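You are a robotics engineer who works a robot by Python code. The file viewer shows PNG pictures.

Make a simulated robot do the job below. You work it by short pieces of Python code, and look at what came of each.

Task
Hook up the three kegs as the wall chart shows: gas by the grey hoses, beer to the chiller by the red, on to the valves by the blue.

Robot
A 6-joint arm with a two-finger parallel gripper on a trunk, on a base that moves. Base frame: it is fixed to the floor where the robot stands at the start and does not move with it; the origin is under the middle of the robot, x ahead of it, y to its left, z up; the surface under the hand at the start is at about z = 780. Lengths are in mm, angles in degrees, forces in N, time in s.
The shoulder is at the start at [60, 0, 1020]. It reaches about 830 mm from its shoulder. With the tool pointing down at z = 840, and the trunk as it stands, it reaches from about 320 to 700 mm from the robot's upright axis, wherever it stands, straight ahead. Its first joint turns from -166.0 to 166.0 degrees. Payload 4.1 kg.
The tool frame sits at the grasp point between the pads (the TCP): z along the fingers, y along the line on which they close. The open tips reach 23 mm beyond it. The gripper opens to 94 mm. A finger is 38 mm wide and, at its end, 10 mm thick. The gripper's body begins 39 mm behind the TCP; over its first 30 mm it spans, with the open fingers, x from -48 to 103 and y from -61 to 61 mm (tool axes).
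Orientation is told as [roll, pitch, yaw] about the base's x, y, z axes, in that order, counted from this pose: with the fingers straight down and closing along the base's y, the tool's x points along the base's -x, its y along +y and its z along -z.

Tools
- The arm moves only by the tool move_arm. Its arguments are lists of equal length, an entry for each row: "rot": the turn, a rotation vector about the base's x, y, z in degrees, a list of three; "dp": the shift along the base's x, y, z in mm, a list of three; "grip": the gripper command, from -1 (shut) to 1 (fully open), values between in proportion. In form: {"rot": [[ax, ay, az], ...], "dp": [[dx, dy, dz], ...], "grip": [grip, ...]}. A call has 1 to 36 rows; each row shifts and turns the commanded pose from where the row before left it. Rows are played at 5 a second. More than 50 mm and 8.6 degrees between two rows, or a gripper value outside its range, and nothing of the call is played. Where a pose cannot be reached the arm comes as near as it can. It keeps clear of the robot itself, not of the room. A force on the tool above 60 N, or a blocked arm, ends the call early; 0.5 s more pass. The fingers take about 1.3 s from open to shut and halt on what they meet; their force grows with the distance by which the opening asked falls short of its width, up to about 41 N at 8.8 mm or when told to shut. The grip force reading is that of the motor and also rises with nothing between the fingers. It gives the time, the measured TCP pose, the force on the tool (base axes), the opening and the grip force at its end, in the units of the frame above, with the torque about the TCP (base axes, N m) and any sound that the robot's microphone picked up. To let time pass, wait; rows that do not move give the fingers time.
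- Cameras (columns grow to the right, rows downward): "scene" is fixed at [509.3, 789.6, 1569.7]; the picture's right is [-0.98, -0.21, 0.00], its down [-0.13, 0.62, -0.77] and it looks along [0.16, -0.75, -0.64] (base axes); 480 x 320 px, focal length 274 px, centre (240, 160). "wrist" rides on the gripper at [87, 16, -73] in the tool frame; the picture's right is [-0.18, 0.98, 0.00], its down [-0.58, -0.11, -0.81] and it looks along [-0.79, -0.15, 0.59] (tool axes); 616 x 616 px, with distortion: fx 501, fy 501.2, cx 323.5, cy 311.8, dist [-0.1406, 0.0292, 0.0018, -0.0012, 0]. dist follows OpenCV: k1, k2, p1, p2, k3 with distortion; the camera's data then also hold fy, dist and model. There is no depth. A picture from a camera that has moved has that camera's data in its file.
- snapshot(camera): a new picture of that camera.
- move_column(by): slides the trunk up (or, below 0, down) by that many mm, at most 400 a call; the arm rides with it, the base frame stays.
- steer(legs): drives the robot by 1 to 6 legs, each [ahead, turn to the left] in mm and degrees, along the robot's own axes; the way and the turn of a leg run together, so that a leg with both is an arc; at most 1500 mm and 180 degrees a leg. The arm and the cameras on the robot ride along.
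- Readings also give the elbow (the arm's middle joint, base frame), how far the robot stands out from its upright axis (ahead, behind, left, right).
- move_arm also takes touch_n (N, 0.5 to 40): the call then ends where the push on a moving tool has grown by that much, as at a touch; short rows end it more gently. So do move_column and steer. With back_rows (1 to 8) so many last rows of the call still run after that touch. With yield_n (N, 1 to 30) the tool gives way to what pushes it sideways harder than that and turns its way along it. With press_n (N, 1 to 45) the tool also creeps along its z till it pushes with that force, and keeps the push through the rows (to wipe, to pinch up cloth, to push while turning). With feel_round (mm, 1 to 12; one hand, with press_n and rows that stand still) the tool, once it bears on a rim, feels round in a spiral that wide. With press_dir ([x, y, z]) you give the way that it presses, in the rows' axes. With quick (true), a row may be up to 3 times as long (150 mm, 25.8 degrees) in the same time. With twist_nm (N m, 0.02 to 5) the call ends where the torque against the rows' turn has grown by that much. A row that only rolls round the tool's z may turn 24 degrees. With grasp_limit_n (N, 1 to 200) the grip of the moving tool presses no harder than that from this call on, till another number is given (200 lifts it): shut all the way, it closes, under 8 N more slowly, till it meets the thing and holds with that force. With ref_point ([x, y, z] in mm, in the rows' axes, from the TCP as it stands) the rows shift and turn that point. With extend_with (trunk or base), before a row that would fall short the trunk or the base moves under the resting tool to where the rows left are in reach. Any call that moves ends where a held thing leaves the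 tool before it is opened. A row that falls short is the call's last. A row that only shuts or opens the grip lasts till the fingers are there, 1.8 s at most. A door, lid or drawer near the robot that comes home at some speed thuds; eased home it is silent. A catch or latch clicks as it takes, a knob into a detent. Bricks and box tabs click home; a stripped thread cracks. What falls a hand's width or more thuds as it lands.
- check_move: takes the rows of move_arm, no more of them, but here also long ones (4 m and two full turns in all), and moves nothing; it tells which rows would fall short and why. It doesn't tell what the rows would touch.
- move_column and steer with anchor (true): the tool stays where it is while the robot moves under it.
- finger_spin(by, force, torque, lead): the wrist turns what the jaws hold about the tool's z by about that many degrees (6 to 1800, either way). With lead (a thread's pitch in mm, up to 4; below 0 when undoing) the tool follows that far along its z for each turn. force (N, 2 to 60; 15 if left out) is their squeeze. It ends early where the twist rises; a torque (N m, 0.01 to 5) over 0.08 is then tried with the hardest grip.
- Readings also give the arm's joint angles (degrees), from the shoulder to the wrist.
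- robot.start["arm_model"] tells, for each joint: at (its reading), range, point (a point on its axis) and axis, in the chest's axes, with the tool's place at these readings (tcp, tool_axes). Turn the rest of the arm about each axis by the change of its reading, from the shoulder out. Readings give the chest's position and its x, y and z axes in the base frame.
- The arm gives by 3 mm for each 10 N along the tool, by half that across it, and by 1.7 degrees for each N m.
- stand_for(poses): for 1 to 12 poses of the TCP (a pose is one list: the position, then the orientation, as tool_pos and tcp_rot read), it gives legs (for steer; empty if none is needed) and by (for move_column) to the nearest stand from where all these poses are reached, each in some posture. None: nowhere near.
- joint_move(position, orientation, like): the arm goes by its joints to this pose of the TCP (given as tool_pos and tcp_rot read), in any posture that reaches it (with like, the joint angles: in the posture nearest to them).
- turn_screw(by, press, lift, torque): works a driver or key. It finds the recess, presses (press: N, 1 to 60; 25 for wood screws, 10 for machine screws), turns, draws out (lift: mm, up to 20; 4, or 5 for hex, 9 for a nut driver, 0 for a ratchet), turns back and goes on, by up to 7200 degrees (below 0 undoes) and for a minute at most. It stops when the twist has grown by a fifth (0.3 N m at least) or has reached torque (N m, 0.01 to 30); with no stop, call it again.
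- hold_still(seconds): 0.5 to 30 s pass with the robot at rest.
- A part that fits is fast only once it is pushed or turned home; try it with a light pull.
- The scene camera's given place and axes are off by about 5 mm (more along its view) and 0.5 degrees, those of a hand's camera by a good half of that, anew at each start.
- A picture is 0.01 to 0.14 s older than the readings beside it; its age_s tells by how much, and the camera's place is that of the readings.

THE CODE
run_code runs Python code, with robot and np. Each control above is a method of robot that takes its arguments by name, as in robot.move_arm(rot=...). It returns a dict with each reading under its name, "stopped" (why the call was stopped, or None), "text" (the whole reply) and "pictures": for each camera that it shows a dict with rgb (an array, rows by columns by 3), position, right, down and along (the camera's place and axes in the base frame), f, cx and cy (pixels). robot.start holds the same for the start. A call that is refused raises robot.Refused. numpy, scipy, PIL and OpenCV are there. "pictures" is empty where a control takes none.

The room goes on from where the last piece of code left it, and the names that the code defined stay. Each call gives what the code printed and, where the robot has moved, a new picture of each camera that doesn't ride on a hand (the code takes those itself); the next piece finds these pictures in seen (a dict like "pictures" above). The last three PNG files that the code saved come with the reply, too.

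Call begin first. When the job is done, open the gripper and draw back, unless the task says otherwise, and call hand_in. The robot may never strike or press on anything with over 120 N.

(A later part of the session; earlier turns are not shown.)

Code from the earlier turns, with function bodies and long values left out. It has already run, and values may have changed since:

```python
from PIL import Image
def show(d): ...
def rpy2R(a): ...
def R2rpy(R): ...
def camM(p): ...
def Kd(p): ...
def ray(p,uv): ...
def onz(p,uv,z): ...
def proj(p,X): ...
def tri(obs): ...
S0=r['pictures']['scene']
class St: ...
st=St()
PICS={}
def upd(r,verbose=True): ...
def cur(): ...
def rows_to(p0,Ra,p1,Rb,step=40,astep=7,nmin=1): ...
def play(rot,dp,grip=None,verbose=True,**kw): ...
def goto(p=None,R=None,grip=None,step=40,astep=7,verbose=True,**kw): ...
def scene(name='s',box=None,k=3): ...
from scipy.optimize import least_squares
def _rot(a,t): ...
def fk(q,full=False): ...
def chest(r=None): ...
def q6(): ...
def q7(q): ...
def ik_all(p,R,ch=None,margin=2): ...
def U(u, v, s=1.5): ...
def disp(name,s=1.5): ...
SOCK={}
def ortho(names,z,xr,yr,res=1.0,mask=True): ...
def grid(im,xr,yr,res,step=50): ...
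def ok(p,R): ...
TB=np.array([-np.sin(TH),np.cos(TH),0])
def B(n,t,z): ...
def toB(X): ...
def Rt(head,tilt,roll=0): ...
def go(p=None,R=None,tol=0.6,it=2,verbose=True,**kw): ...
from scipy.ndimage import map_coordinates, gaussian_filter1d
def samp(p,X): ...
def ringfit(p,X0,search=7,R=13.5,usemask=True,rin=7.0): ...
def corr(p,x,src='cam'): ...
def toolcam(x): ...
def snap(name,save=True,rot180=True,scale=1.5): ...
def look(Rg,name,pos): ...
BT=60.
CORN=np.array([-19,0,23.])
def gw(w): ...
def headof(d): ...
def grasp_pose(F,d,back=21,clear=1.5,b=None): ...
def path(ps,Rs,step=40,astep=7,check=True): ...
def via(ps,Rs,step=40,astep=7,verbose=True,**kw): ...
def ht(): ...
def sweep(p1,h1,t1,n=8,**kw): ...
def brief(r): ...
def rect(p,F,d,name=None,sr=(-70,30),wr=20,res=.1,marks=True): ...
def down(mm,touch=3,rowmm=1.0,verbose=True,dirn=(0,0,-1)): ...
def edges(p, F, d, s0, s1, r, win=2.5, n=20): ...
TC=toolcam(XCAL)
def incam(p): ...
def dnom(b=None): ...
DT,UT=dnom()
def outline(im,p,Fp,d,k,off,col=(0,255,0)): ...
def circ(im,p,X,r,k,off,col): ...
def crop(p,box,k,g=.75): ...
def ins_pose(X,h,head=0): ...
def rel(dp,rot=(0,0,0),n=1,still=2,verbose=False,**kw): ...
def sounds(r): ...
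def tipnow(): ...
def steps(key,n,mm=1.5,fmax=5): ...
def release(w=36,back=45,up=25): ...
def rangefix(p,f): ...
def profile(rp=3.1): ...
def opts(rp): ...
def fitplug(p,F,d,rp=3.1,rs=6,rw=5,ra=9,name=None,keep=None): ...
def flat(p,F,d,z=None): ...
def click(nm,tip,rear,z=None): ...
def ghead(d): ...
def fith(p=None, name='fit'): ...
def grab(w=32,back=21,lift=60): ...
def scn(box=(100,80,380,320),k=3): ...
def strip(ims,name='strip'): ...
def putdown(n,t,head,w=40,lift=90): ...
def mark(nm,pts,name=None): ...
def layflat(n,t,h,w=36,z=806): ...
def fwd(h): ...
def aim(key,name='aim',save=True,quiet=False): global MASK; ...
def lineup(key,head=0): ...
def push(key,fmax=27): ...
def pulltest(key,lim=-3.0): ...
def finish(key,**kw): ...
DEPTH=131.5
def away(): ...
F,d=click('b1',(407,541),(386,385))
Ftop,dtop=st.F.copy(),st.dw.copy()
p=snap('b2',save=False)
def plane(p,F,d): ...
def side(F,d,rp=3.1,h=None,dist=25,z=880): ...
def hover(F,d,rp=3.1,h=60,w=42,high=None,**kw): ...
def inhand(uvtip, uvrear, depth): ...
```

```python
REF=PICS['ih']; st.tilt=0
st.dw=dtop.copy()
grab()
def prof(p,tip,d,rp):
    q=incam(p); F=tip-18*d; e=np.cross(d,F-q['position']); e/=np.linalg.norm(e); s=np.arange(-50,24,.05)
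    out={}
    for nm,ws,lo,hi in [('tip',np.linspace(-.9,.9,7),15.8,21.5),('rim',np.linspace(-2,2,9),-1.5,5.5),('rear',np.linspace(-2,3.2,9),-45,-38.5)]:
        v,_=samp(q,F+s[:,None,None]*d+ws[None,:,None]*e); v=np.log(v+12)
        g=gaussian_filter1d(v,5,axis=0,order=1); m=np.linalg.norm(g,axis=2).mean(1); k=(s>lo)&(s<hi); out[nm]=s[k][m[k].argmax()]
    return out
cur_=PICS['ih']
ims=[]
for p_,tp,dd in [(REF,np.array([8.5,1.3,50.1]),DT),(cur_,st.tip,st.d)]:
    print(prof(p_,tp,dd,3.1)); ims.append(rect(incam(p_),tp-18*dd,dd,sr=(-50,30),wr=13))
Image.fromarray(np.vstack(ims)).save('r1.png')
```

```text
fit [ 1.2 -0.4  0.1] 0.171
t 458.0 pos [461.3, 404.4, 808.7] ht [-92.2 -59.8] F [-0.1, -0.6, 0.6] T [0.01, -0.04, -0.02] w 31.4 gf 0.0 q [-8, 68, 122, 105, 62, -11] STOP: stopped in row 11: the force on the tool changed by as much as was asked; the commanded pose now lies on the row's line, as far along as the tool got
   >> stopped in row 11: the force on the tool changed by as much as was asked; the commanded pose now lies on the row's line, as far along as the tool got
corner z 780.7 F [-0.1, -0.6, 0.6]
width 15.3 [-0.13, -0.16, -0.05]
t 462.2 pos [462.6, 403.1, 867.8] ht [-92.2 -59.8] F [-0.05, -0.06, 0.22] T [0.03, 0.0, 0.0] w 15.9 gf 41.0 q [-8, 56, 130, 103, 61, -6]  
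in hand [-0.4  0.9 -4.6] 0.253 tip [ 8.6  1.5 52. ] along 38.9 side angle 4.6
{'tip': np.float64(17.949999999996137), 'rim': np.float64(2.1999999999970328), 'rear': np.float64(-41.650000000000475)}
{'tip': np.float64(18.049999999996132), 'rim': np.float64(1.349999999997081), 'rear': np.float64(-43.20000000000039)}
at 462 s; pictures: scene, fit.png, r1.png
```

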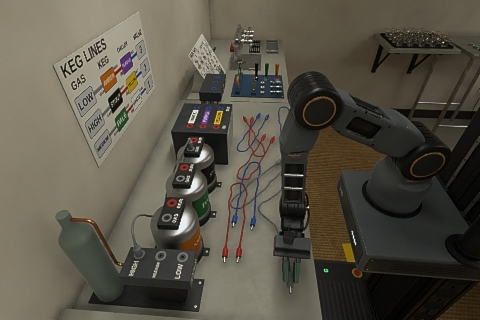

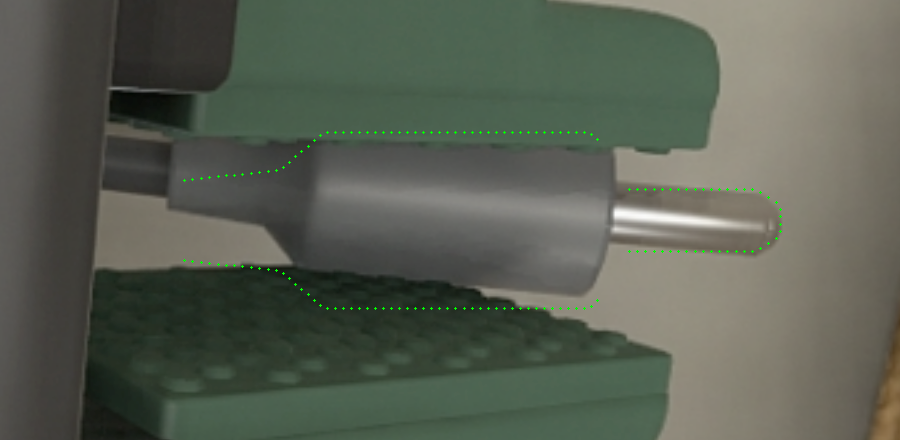

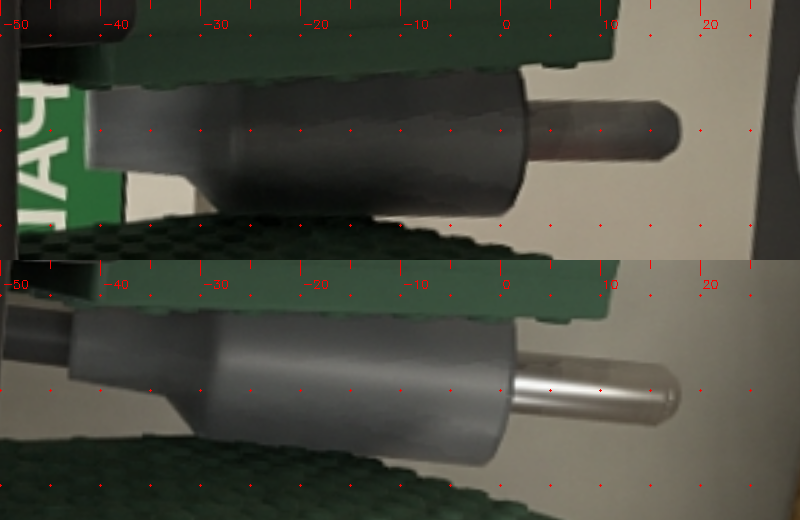

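```python
def feat3(al,tilt,dep,rp=3.1):
    a=np.radians(tilt); d=DT*np.cos(a)+UT*np.sin(a); u=UT*np.cos(a)-DT*np.sin(a)
    G=CORN+((TC['position']-CORN)@UT-dep)*UT; F=G+al*d; c=TC['position']
    ang=lambda X: np.arctan2((X-c)@DT,-(X-c)@UT)
    return np.array([ang(F+18*d+(rp-1.6)*u),max(ang(F+7.8*u),ang(F-1.2*d+8.8*u)),ang(F-42*d+2*u)]),F,d
def meas3(p,tip,d,rp):
    o=prof(p,tip,d,rp); F=tip-18*d; c=TC['position']
    return np.array([np.arctan2((F+o[k]*d-c)@DT,-(F+o[k]*d-c)@UT) for k in ('tip','rim','rear')])
m0=meas3(REF,np.array([8.5,1.3,50.1]),DT,3.1)
s_=least_squares(lambda x:(feat3(x[0],0,DEPTH)[0]-m0)*131,[20]); OFF3=m0-feat3(s_.x[0],0,DEPTH)[0]; print(s_.x,OFF3*131)
def fith(p=None,name='fit',solve=True):
    p=p or snap('ih',save=False); q=incam(p); F0=st.tip-18*st.d
    e=np.cross(st.d,F0-TC['position']); sg=-np.sign(e[1])
    keep=lambda a:(a[:,0]>2)|((a[:,1]*sg>0)&((a[:,0]>-8)|(a[:,0]<-33)))
    # side angle is set by the pads: only small changes are allowed
    F2,d2,sc,x=fitplug(q,F0,st.d,st.rp,rs=4,rw=1,ra=0,name=name,keep=keep)
    if abs(x[2])>2: print('odd side angle',x)
    if solve:
        m=meas3(p,F2+18*d2,d2,st.rp)
        s_=least_squares(lambda y:np.r_[(feat3(y[0],y[1],y[2],st.rp)[0]+OFF3-m)*131/[.15,.15,.3],(y[2]-DEPTH+abs(y[1])*.1)/.7],[20,.1,DEPTH])
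        print('al,tilt,dep',s_.x,'res',s_.fun); st.tilt=s_.x[1]; st.depth=s_.x[2]
    tp,rr=inhand(proj(TC,F2+18*d2),proj(TC,F2-42*d2),st.depth); st.tip=tp; st.d=(tp-rr)/np.linalg.norm(tp-rr)
    print('in hand',x,round(sc,3),'tip',st.tip,'along',round((st.tip-CORN)@DT,1),'side angle',round(np.degrees(st.d[1]),1))
def inhand(uvtip,uvrear,depth):
    a=np.radians(st.tilt); nrm=UT*np.cos(a)-DT*np.sin(a); G=CORN+((TC['position']-CORN)@UT-depth)*UT
    return [TC['position']+ray(TC,uv)*((G-TC['position'])@nrm)/(ray(TC,uv)@nrm) for uv in (uvtip,uvrear)]
TIP0=np.array([8.5,1.3,50.1])
for p_ in (PICS['p7'],REF,cur_):
    st.tip=TIP0.copy(); st.d=DT.copy(); fith(p_)
```

```text
[19.] [-0.2 -0.4  0.5]
al,tilt,dep [ 20.6  -0.3 130.4] res [ 0.2 -1.3  2.  -1.5]
in hand [1.8 0.1 0.4] 0.406 tip [ 9.5  1.  51.6] along 39.0 side angle -0.5
al,tilt,dep [ 19.    0.1 131.5] res [ 0.  -0.1  0.1 -0.1]
in hand [-0.  -0.1  0.5] 0.447 tip [ 8.   1.1 50.8] along 37.6 side angle -0.5
al,tilt,dep [ 19.4   2.9 131.1] res [ 0.  -0.2  0.3 -0.2]
in hand [ 1.4 -0.1  1. ] 0.303 tip [10.1  1.1 49.8] along 37.8 side angle -0.6
at 462 s; pictures: fit.png
```

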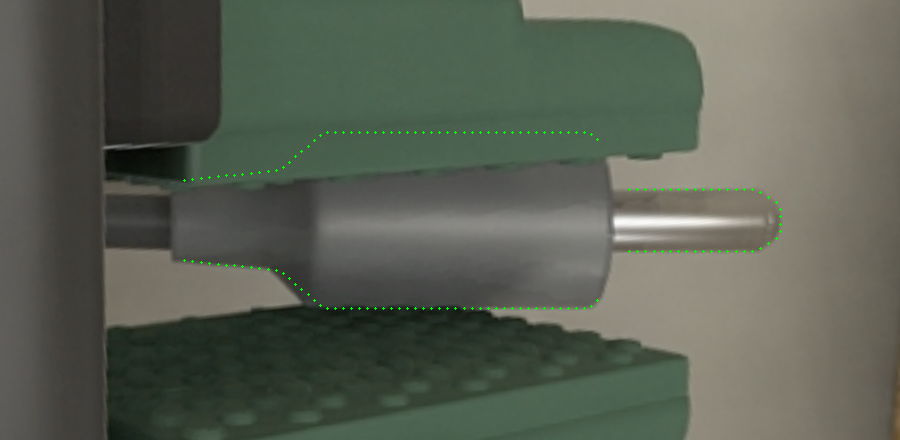

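```python
ims=[]
sweep(B(500,400,1020),-92,-45,step=20,astep=4); ims.append(scn((200,130,340,320),4))
sweep(B(500,430,1200),-85,-20,step=15,astep=4); ims.append(scn((200,130,340,320),4))
strip(ims)
```

```text
B [ 498.2  398.6 1020. ] t 465.9 pos [439.5, 462.5, 1020.0] ht [-91.8 -45.2] F [-0.25, 0.14, -0.1] T [0.01, 0.0, 0.0] w 15.9 gf 41.0 q [-26, 17, 139, 91, 39, 35]  
B [ 501.9  428.6 1199.6] t 470.5 pos [439.1, 492.8, 1199.6] ht [-85.3 -19.6] F [-0.53, -0.1, -0.28] T [0.02, 0.02, 0.0] w 15.9 gf 40.9 q [-40, -1, 114, 19, 57, 115]
at 471 s; pictures: scene, strip.png
```

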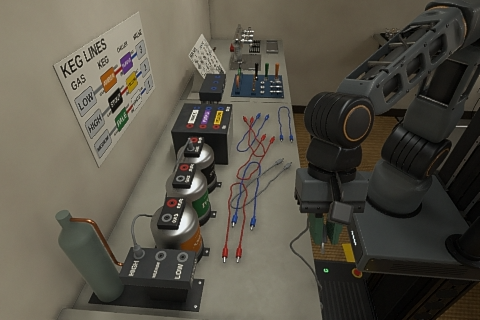

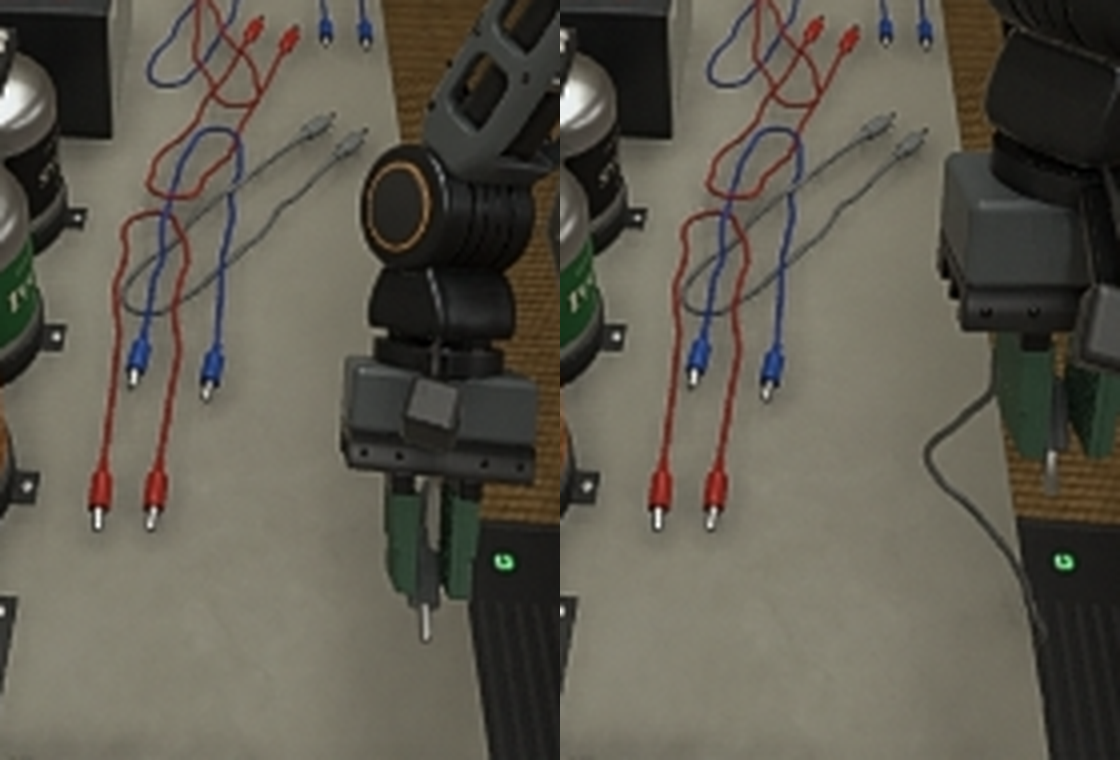

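```python
ims=[]
sweep(B(620,420,1190),-45,5,step=15,astep=4); ims.append(scn((140,130,340,320),4))
sweep(B(720,400,1130),-15,25,step=15,astep=4); ims.append(scn((140,130,340,320),4))
strip(ims)
```

```text
B [ 619.4  423.5 1189.5] t 478.1 pos [556.2, 503.6, 1189.5] ht [-45.4   4.9] F [0.27, -0.14, -1.07] T [0.05, 0.03, -0.08] w 15.9 gf 41.2 q [-38, 21, 86, -5, 72, 84]  
B [ 719.9  401.  1130.9] t 482.7 pos [658.8, 495.0, 1130.9] ht [-14.9  25. ] F [-0.18, 0.32, -0.56] T [0.01, 0.04, -0.01] w 15.9 gf 41.0 q [-34, 29, 87, -24, 49, 62]
at 484 s; pictures: scene, strip.png
```

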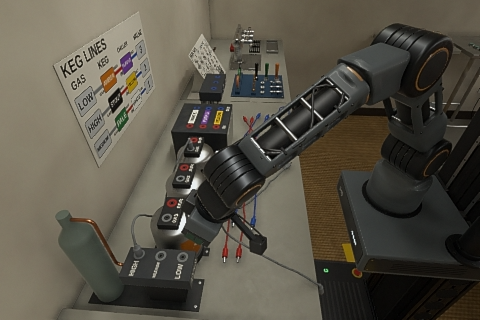

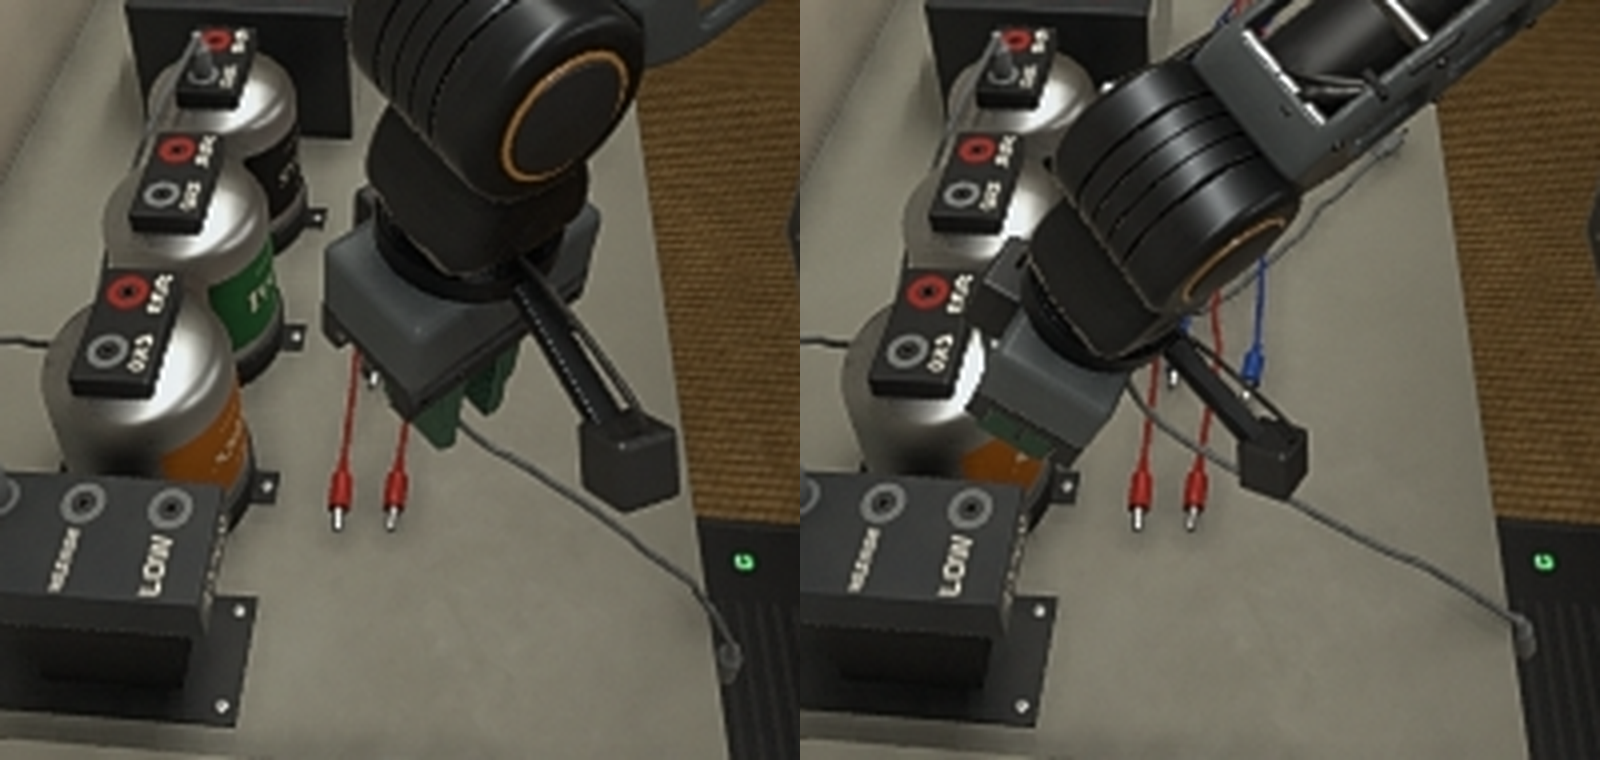

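```python
ims=[]
sweep(B(600,360,1300),-10,30,step=15,astep=4,touch_n=4); ims.append(scn((160,40,400,320),3))
sweep(B(540,330,1470),0,35,step=12,astep=4,touch_n=4); ims.append(scn((160,40,400,320),3))
strip(ims)
```

```text
B [ 597.9  360.3 1299.1] t 496.9 pos [543.5, 438.1, 1299.1] ht [-10.1  30. ] F [0.2, -0.57, -0.84] T [0.04, 0.03, -0.02] w 15.9 gf 40.9 q [-40, -2, 100, -25, 64, 56]  
B [ 542.6  328.8 1470.3] t 505.8 pos [493.0, 399.4, 1470.3] ht [ 0.  34.7] F [0.0, -0.64, -0.2] T [0.02, 0.06, 0.02] w 15.4 gf 41.0 q [-41, -11, 80, -22, 83, 37]
at 507 s; pictures: scene, strip.png
```

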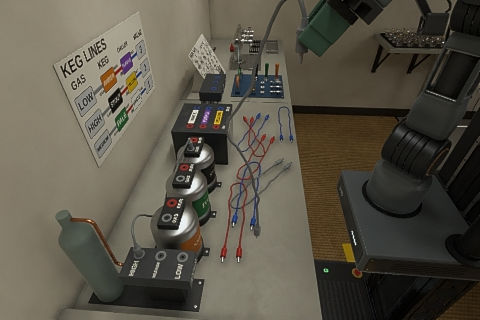

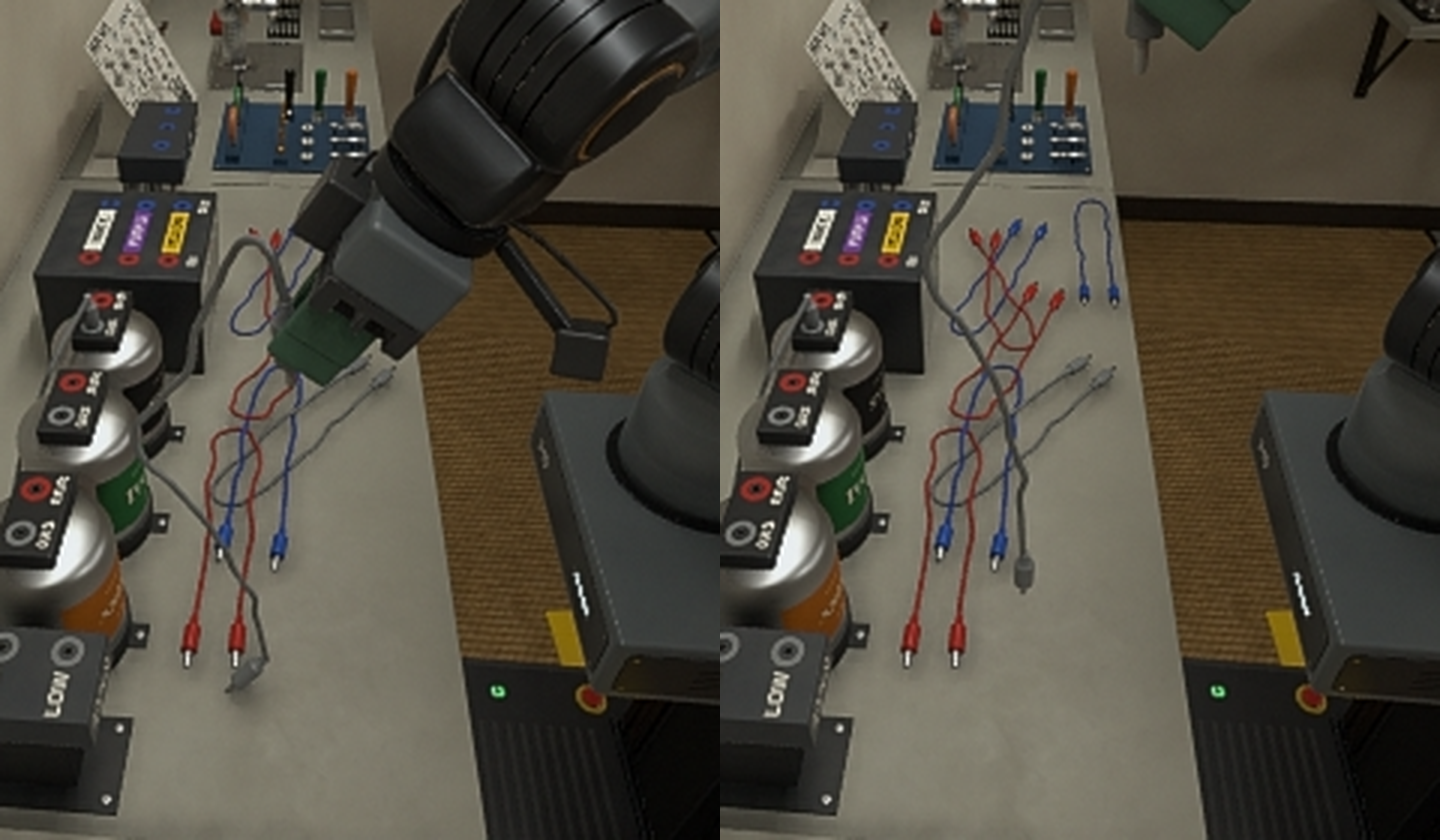

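```python
def onplane(p,uv,nrm,val): r_=ray(p,uv); o=np.array(p['position']); return o+r_*(val-o@nrm)/(r_@nrm)
for t in (290,320,350): print(toB(onplane(S0,(261,237),TB,t)))
ims=[]
sweep(B(490,20,1470),0,35,step=12,astep=4); robot.hold_still(seconds=2); ims.append(scn((160,40,400,320),3))
sweep(B(490,40,1380),0,35,step=8,astep=4); ims.append(scn((160,40,400,320),3))
strip(ims)
```

```text
[587.8 290.  960. ]
[ 589.5  320.  1003.2]
[ 591.2  350.  1046.4]
B [ 488.6   19.6 1471.4] t 514.1 pos [481.4, 85.7, 1471.4] ht [ 0.2 35.3] F [-0.91, 0.1, -0.96] T [0.03, 0.04, 0.01] w 15.4 gf 41.1 q [38, -24, 91, 21, 85, -36]  
B [ 490.7   40.8 1379.5] t 521.2 pos [480.6, 107.0, 1379.5] ht [ 0.2 34.8] F [0.04, -0.08, -0.51] T [0.02, 0.05, -0.01] w 15.4 gf 40.7 q [32, -32, 112, 19, 70, -35]
at 522 s; pictures: scene, strip.png
```

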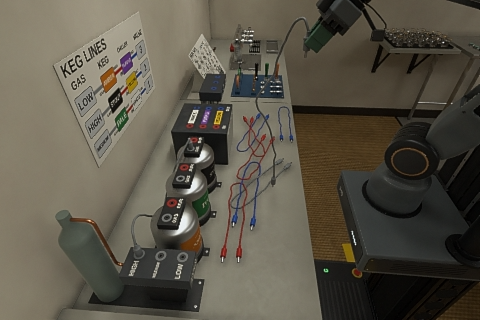

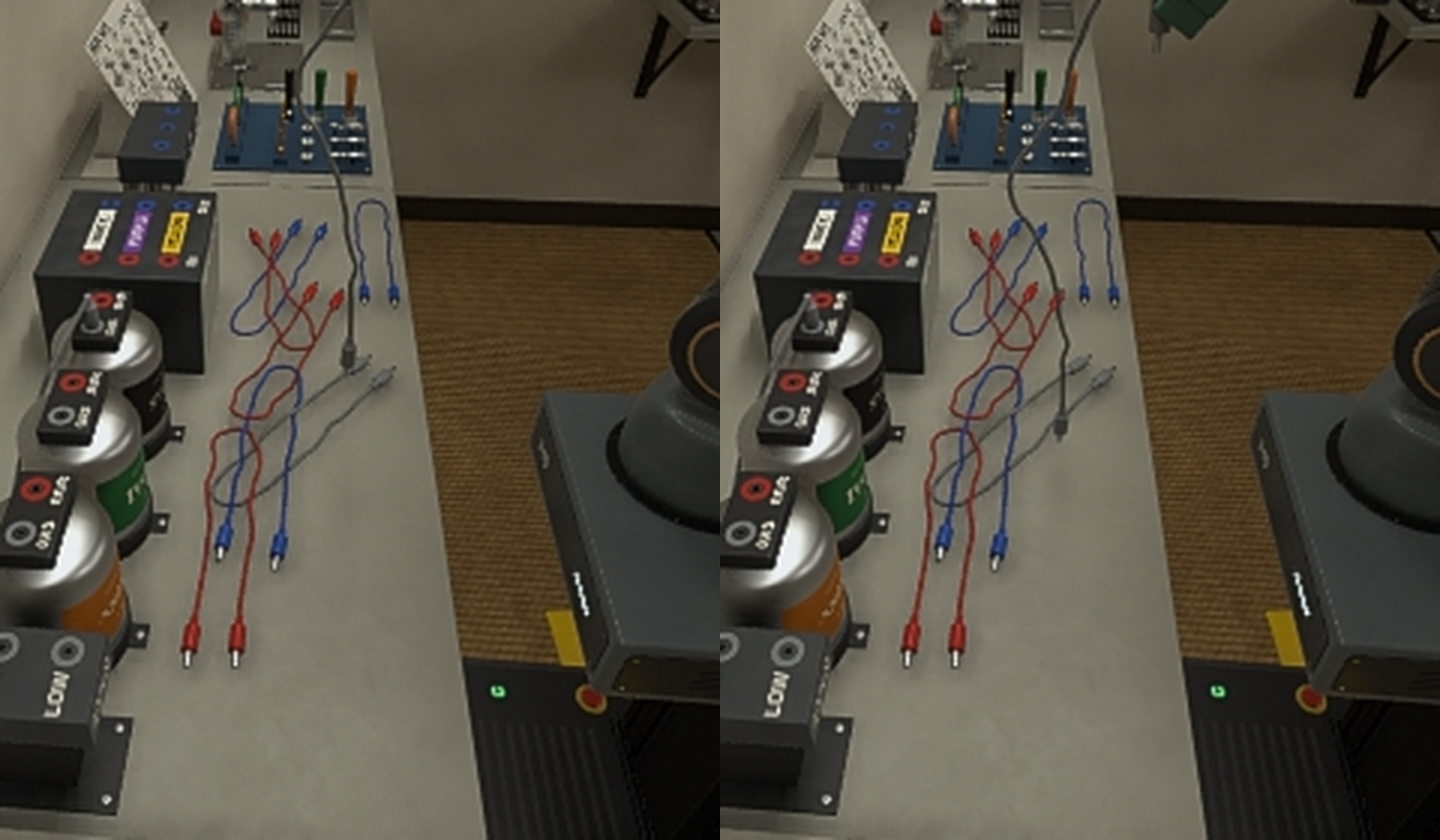

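```python
for t in (-20,10,40): print(toB(onplane(S0,(273,186.5),TB,t)))
ims=[]
sweep(B(490,60,1300),0,35,step=8,astep=4,verbose=False); ims.append(scn((200,130,340,290),4))
sweep(B(500,150,1240),0,33,step=8,astep=4,verbose=False); ims.append(scn((200,130,340,290),4))
strip(ims)
```

```text
[541.3 -20.  837.6]
[544.2  10.  867.5]
[547.   40.  897.5]
at 536 s; pictures: scene, strip.png
```

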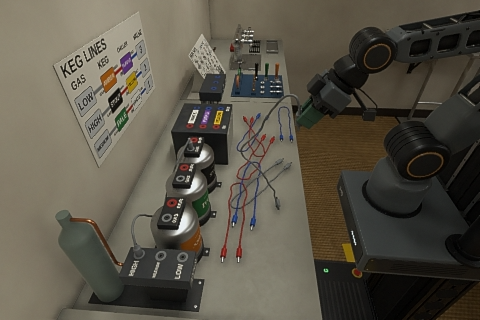

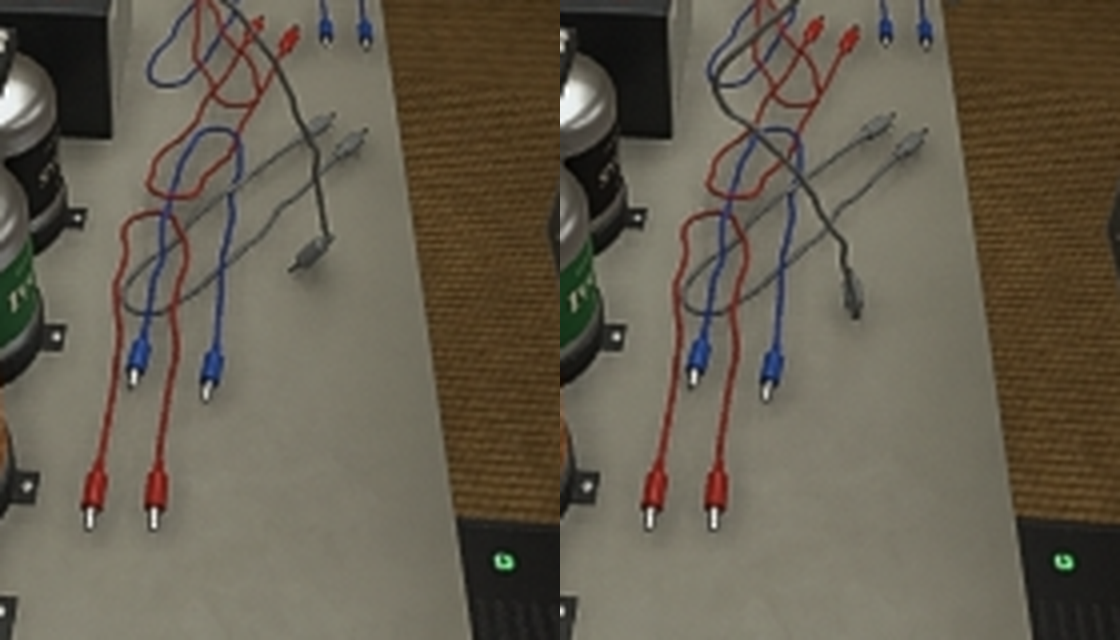

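```python
ims=[]
sweep(B(560,380,1190),0,33,step=10,astep=4,verbose=False); ims.append(scn((140,130,340,320),4))
sweep(B(760,400,1100),0,32,step=10,astep=4,verbose=False); ims.append(scn((140,130,340,320),4))
strip(ims); snap('ih')
```

```text
at 549 s; pictures: scene, strip.png, ih.png
```

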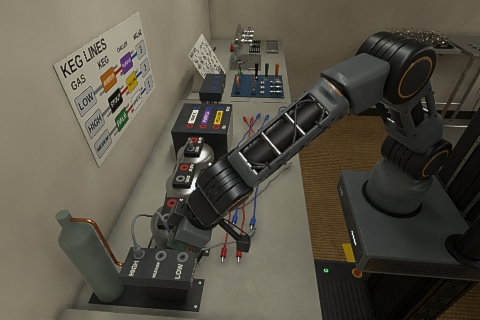

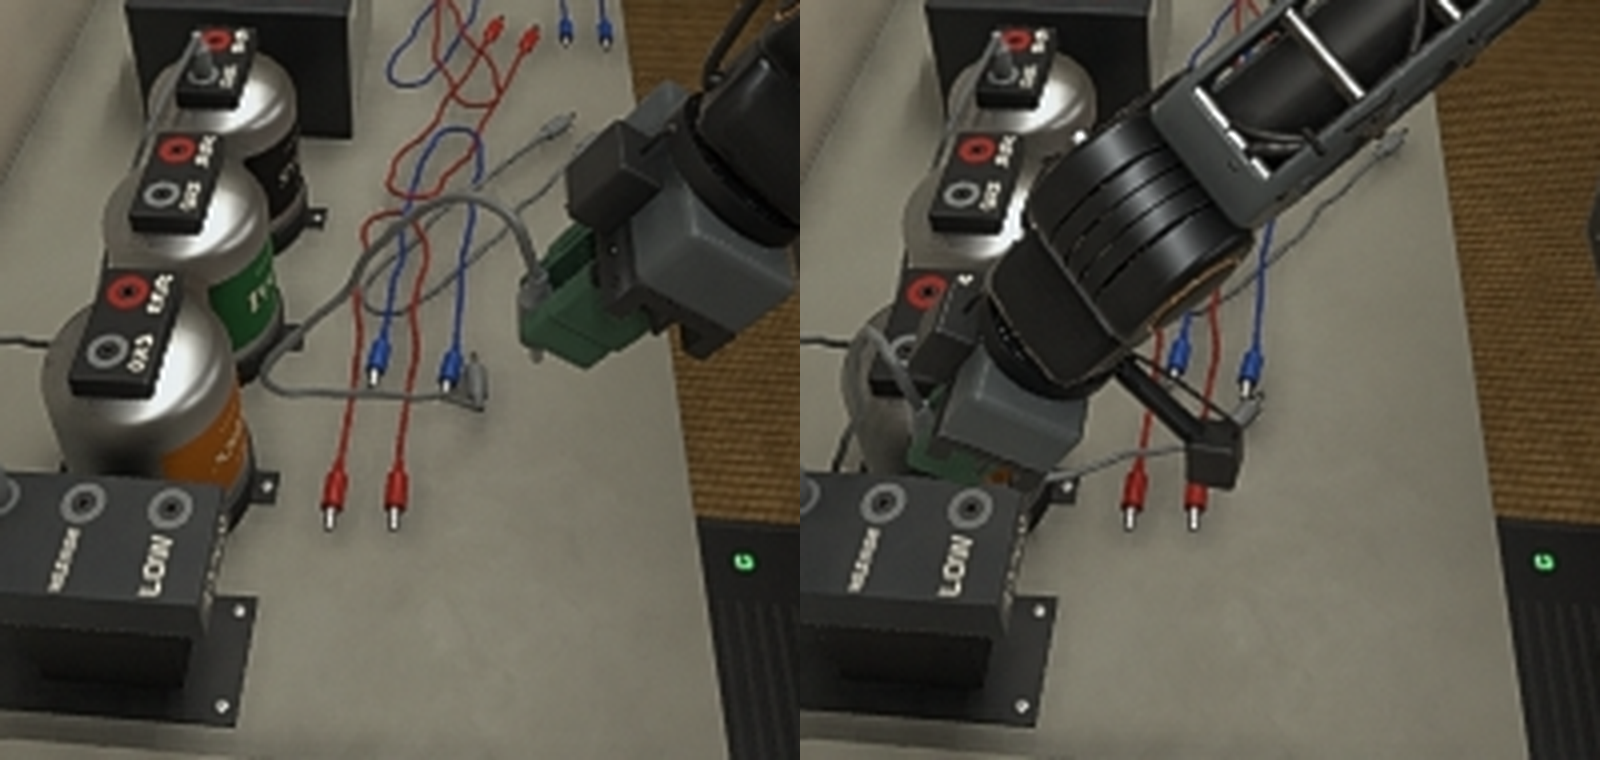

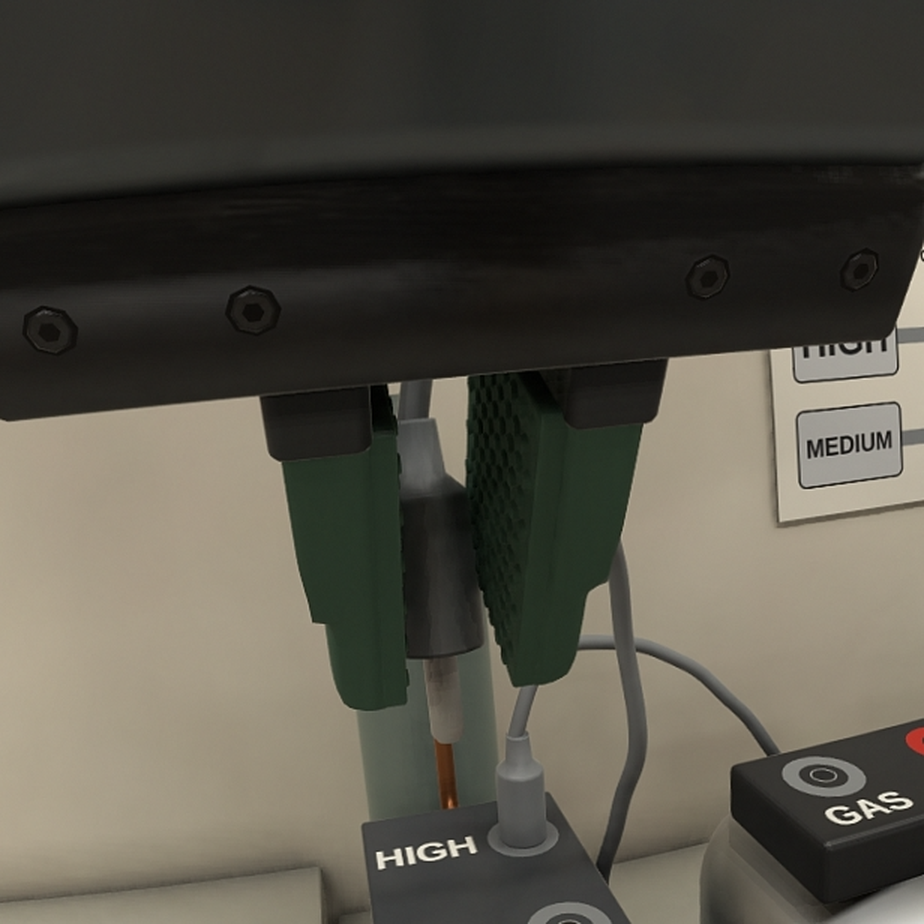

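```python
lineup('MED'); scn((100,130,340,320),4).save('s.png')
```

```text
al,tilt,dep [ 19.3   4.8 130.9] res [ 0.  -0.1  0.2 -0.1]
in hand [0.5 0.1 0.3] 0.277 tip [11.3  0.9 49. ] along 37.6 side angle -0.7
ring (array([844. , 360.5, 948.4]), 'R 13.23 sc 0.81 n 72') tip-socket [-1.   1.  19.3] dir [-2.1  0.2]
ring (array([842.1, 360.4, 949.6]), 'R 13.43 sc 0.79 n 72') tip-socket [ 0.2 -0.6 11.4] dir [-2.   0.1]
ring (array([842.4, 360.2, 948.6]), 'R 13.25 sc 0.71 n 62') tip-socket [-0.3 -0.   5.8] dir [-2.2  0. ]
at 554 s; pictures: scene, aim.png, s.png
```

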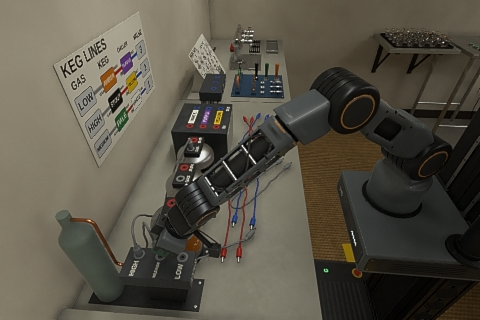

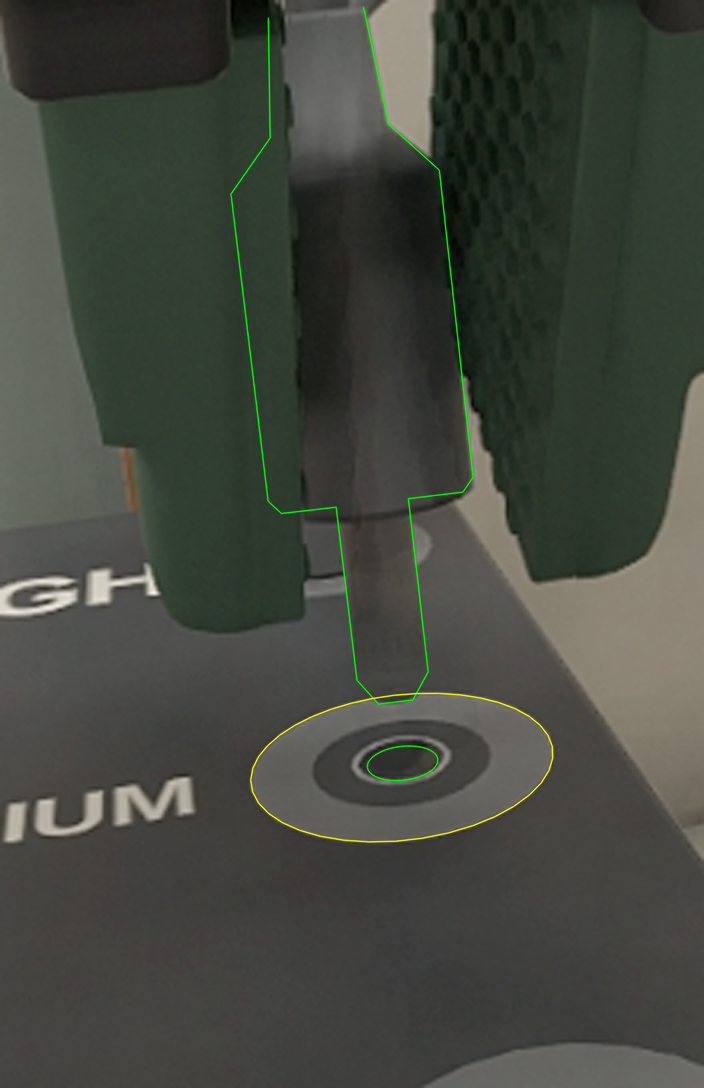

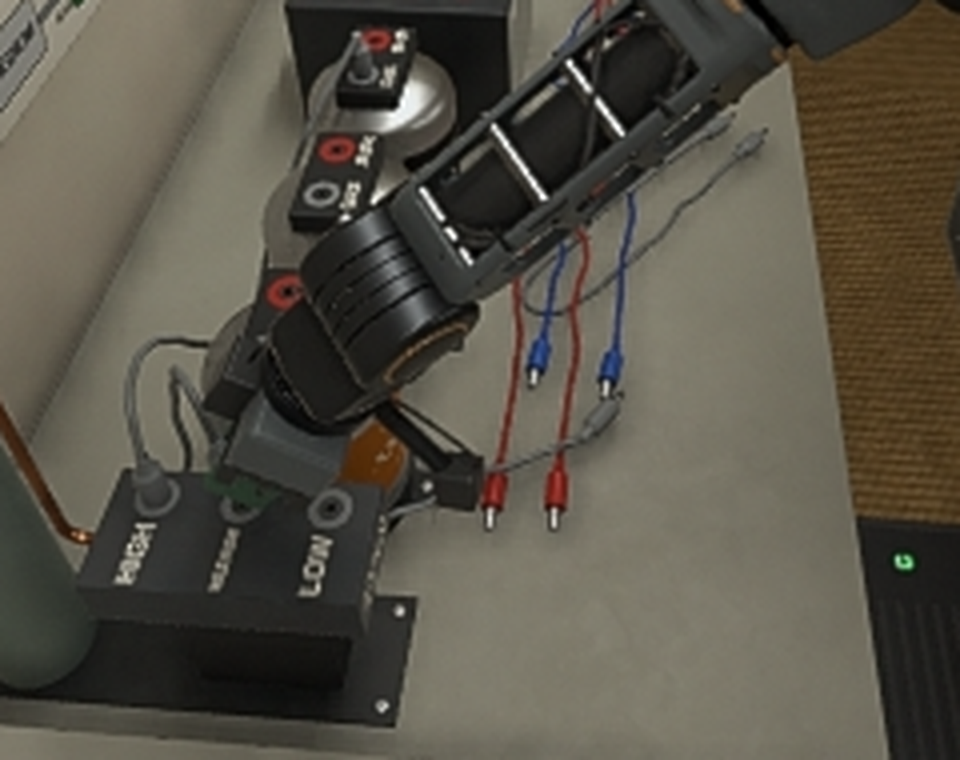

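```python
def lineup(key,head=0,first=50):
    hs=[first,24] if first else [24]
    r=via(*zip(*[ins_pose(SOCK[key],h,head) for h in hs]),step=12,verbose=False)
    fith(name=None)
    r=via(*zip(ins_pose(SOCK[key],19,head)),step=3,verbose=False)
    e=aim(key,save=False)
    if st.aim[2] is None: aim(key); raise RuntimeError('ring not seen')
    rel([-e[0],-e[1],11-e[2]],n=3)
    e=aim(key,save=False)
    if st.aim[2] is None: aim(key); raise RuntimeError('ring not seen')
    k=.8 if np.linalg.norm(e[:2])>.5 else 0
    rel([-k*e[0],-k*e[1],5.5-e[2]],n=2)
    e=aim(key); st.e=e if st.aim[2] is not None else np.r_[0,0,5.5]
    st.z0=tipnow()[2]-st.e[2]
lineup('MED',first=None)
finish('MED')
```

```text
al,tilt,dep [ 19.3  14.5 129.6] res [-0.2 -0.2  0.8 -0.7]
in hand [ 0.  -0.1 -0. ] 0.298 tip [15.4  2.  42.3] along 33.9 side angle 0.5
ring (array([842.8, 360.7, 949.1]), 'R 13.38 sc 0.74 n 72') tip-socket [ 2.4 -0.1 17.5] dir [-0.3  0.1]
ring (array([841.3, 361.7, 949. ]), 'R 13.37 sc 0.65 n 72') tip-socket [-0.3 -0.5 10.7] dir [-0.4  0.1]
ring (array([842.9, 360.7, 949.5]), 'R 13.54 sc 0.60 n 71') tip-socket [-0.7  0.8  7.8] dir [-0.4  0.1]
ring (array([841.9, 360.6, 950.1]), 'R 13.74 sc 0.50 n 66') tip-socket [-0.4  1.   4.5] dir [-0.5  0.1]
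-2.2:[0, 0, 0] -0.7:[0, 0, 1] -0.7:[-1, -1, 4] -0.7:[-2, -1, 8]
NOT SEATED
at 563 s; pictures: scene, aim.png, z.png
```

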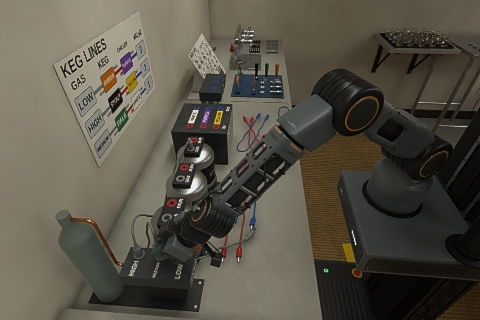

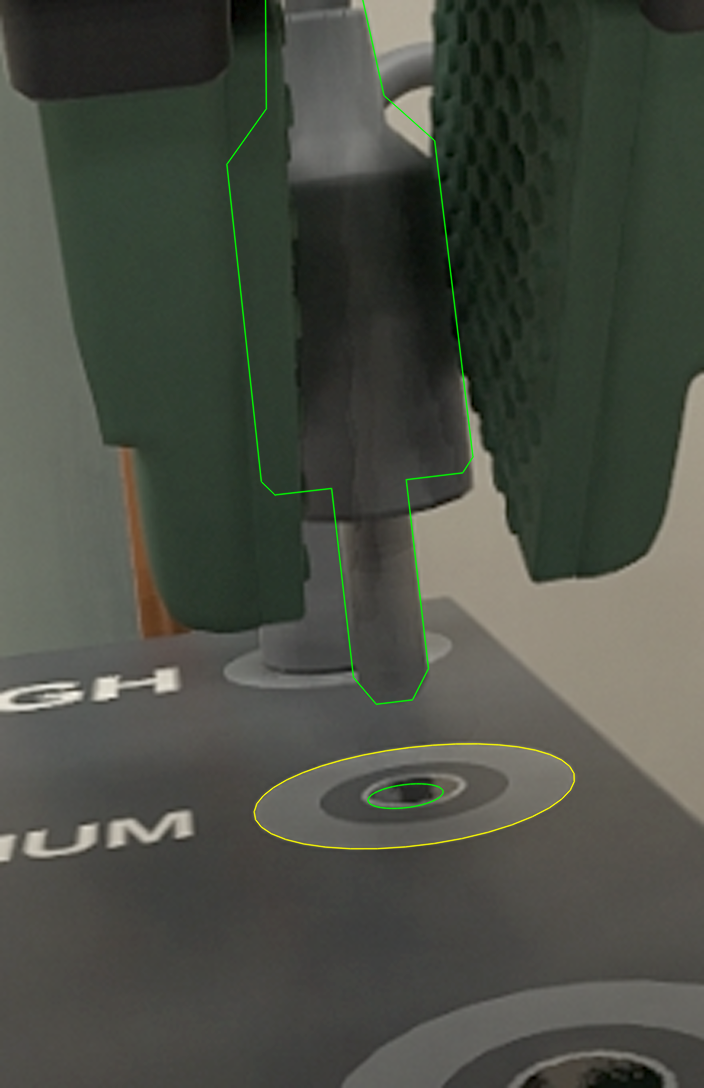

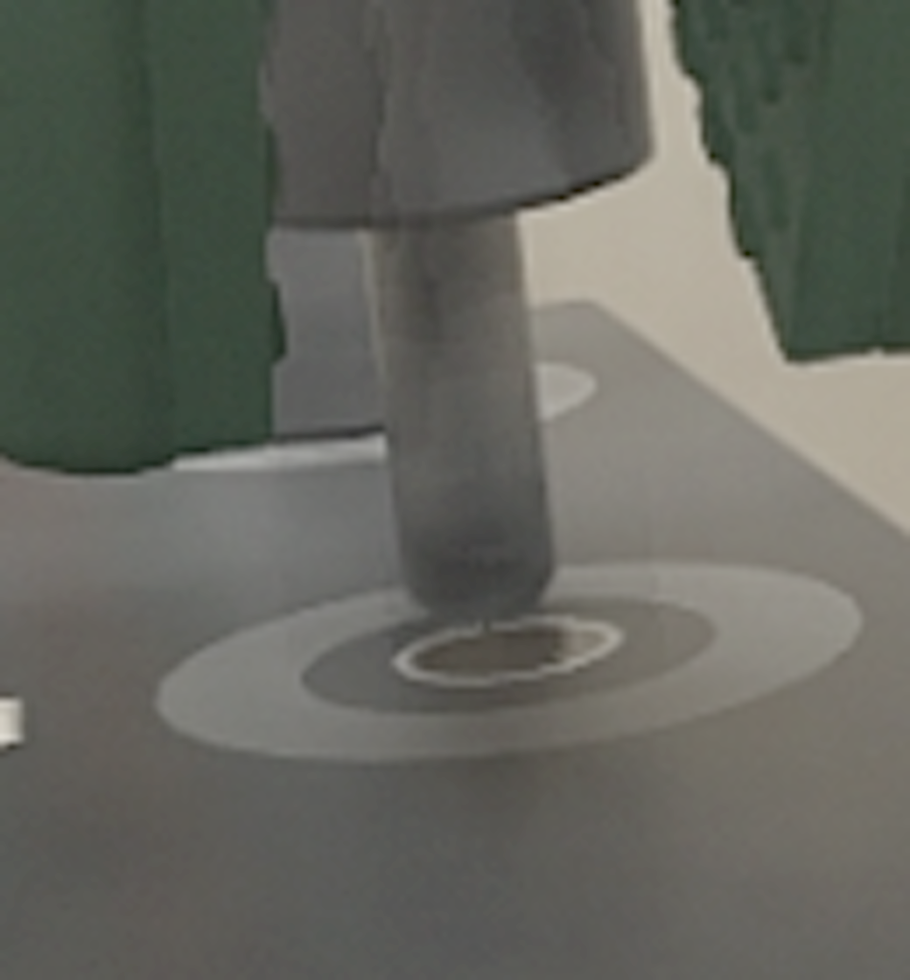

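```python
rel([0,0,22],n=4)
st.tilt=5.5; st.depth=131.0; st.tip=np.array([11.3,0.9,49.]); st.d=DT*np.cos(.09)+UT*np.sin(.09)
fith(name=None,solve=False)
def refit():
    t0=st.tilt; keep=(st.tip.copy(),st.d.copy(),st.tilt,st.depth)
    fith(name=None)
    if abs(st.tilt-t0)>3:
        print('tilt jump refused'); st.tip,st.d,st.tilt,st.depth=keep; fith(PICS['ih'],name=None,solve=False)
def lineup(key,head=0,first=50,re=True):
    hs=[first,24] if first else [24]
    r=via(*zip(*[ins_pose(SOCK[key],h,head) for h in hs]),step=12,verbose=False)
    if re: refit()
    r=via(*zip(ins_pose(SOCK[key],19,head)),step=3,verbose=False)
    e=aim(key,save=False)
    if st.aim[2] is None: aim(key); raise RuntimeError('ring not seen')
    rel([-e[0],-e[1],11-e[2]],n=3)
    e=aim(key,save=False)
    if st.aim[2] is None: aim(key); raise RuntimeError('ring not seen')
    k=.8 if np.linalg.norm(e[:2])>.5 else 0
    rel([-k*e[0],-k*e[1],5.5-e[2]],n=2)
    e=aim(key); st.e=e if st.aim[2] is not None else np.r_[0,0,5.5]
    st.z0=tipnow()[2]-st.e[2]
lineup('MED',first=None,re=False)
finish('MED')
```

```text
in hand [ 0.2 -0.4  0.7] 0.316 tip [11.6  0.9 48.8] along 37.7 side angle -0.7
ring (array([842.5, 360.7, 949.9]), 'R 13.48 sc 0.82 n 72') tip-socket [ 0.6 -1.1 18.8] dir [0.  0.5]
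ring (array([842.8, 360.2, 947.8]), 'R 13.10 sc 0.74 n 72') tip-socket [ 1.5  0.9 11.8] dir [0.1 0.4]
ring (array([842.5, 360.8, 948.4]), 'R 13.21 sc 0.70 n 63') tip-socket [ 0.  -0.5  5.7] dir [-0.   0.4]
ring (array([842.3, 360.6, 948.6]), 'R 13.26 sc 0.62 n 61') tip-socket [-0.2 -0.2  3.3] dir [-0.   0.3]
-1.3:[0, 0, 0] 0.9:[0, 0, 0] 3.0:[0, 0, -1] 3.6:[0, 0, 0] 5.0:[-1, 1, 1] 6.7:[0, 2, 2] 7.0:[-2, 1, 5] 11.5:[-2, 0, 4] 12.4:[2, 1, 4] 12.6:[1, 1, 7] 13.5:[-1, 1, 9] 13.8:[-2, 2, 11] 14.9:[-2, 0, 13] 16.2:[-2, 1, 15] 16.2:[1, 0, 19] 16.2:[1, 1, 21] 16.1:[4, 1, 27]
NOT SEATED
at 584 s; pictures: scene, aim.png, z.png
```

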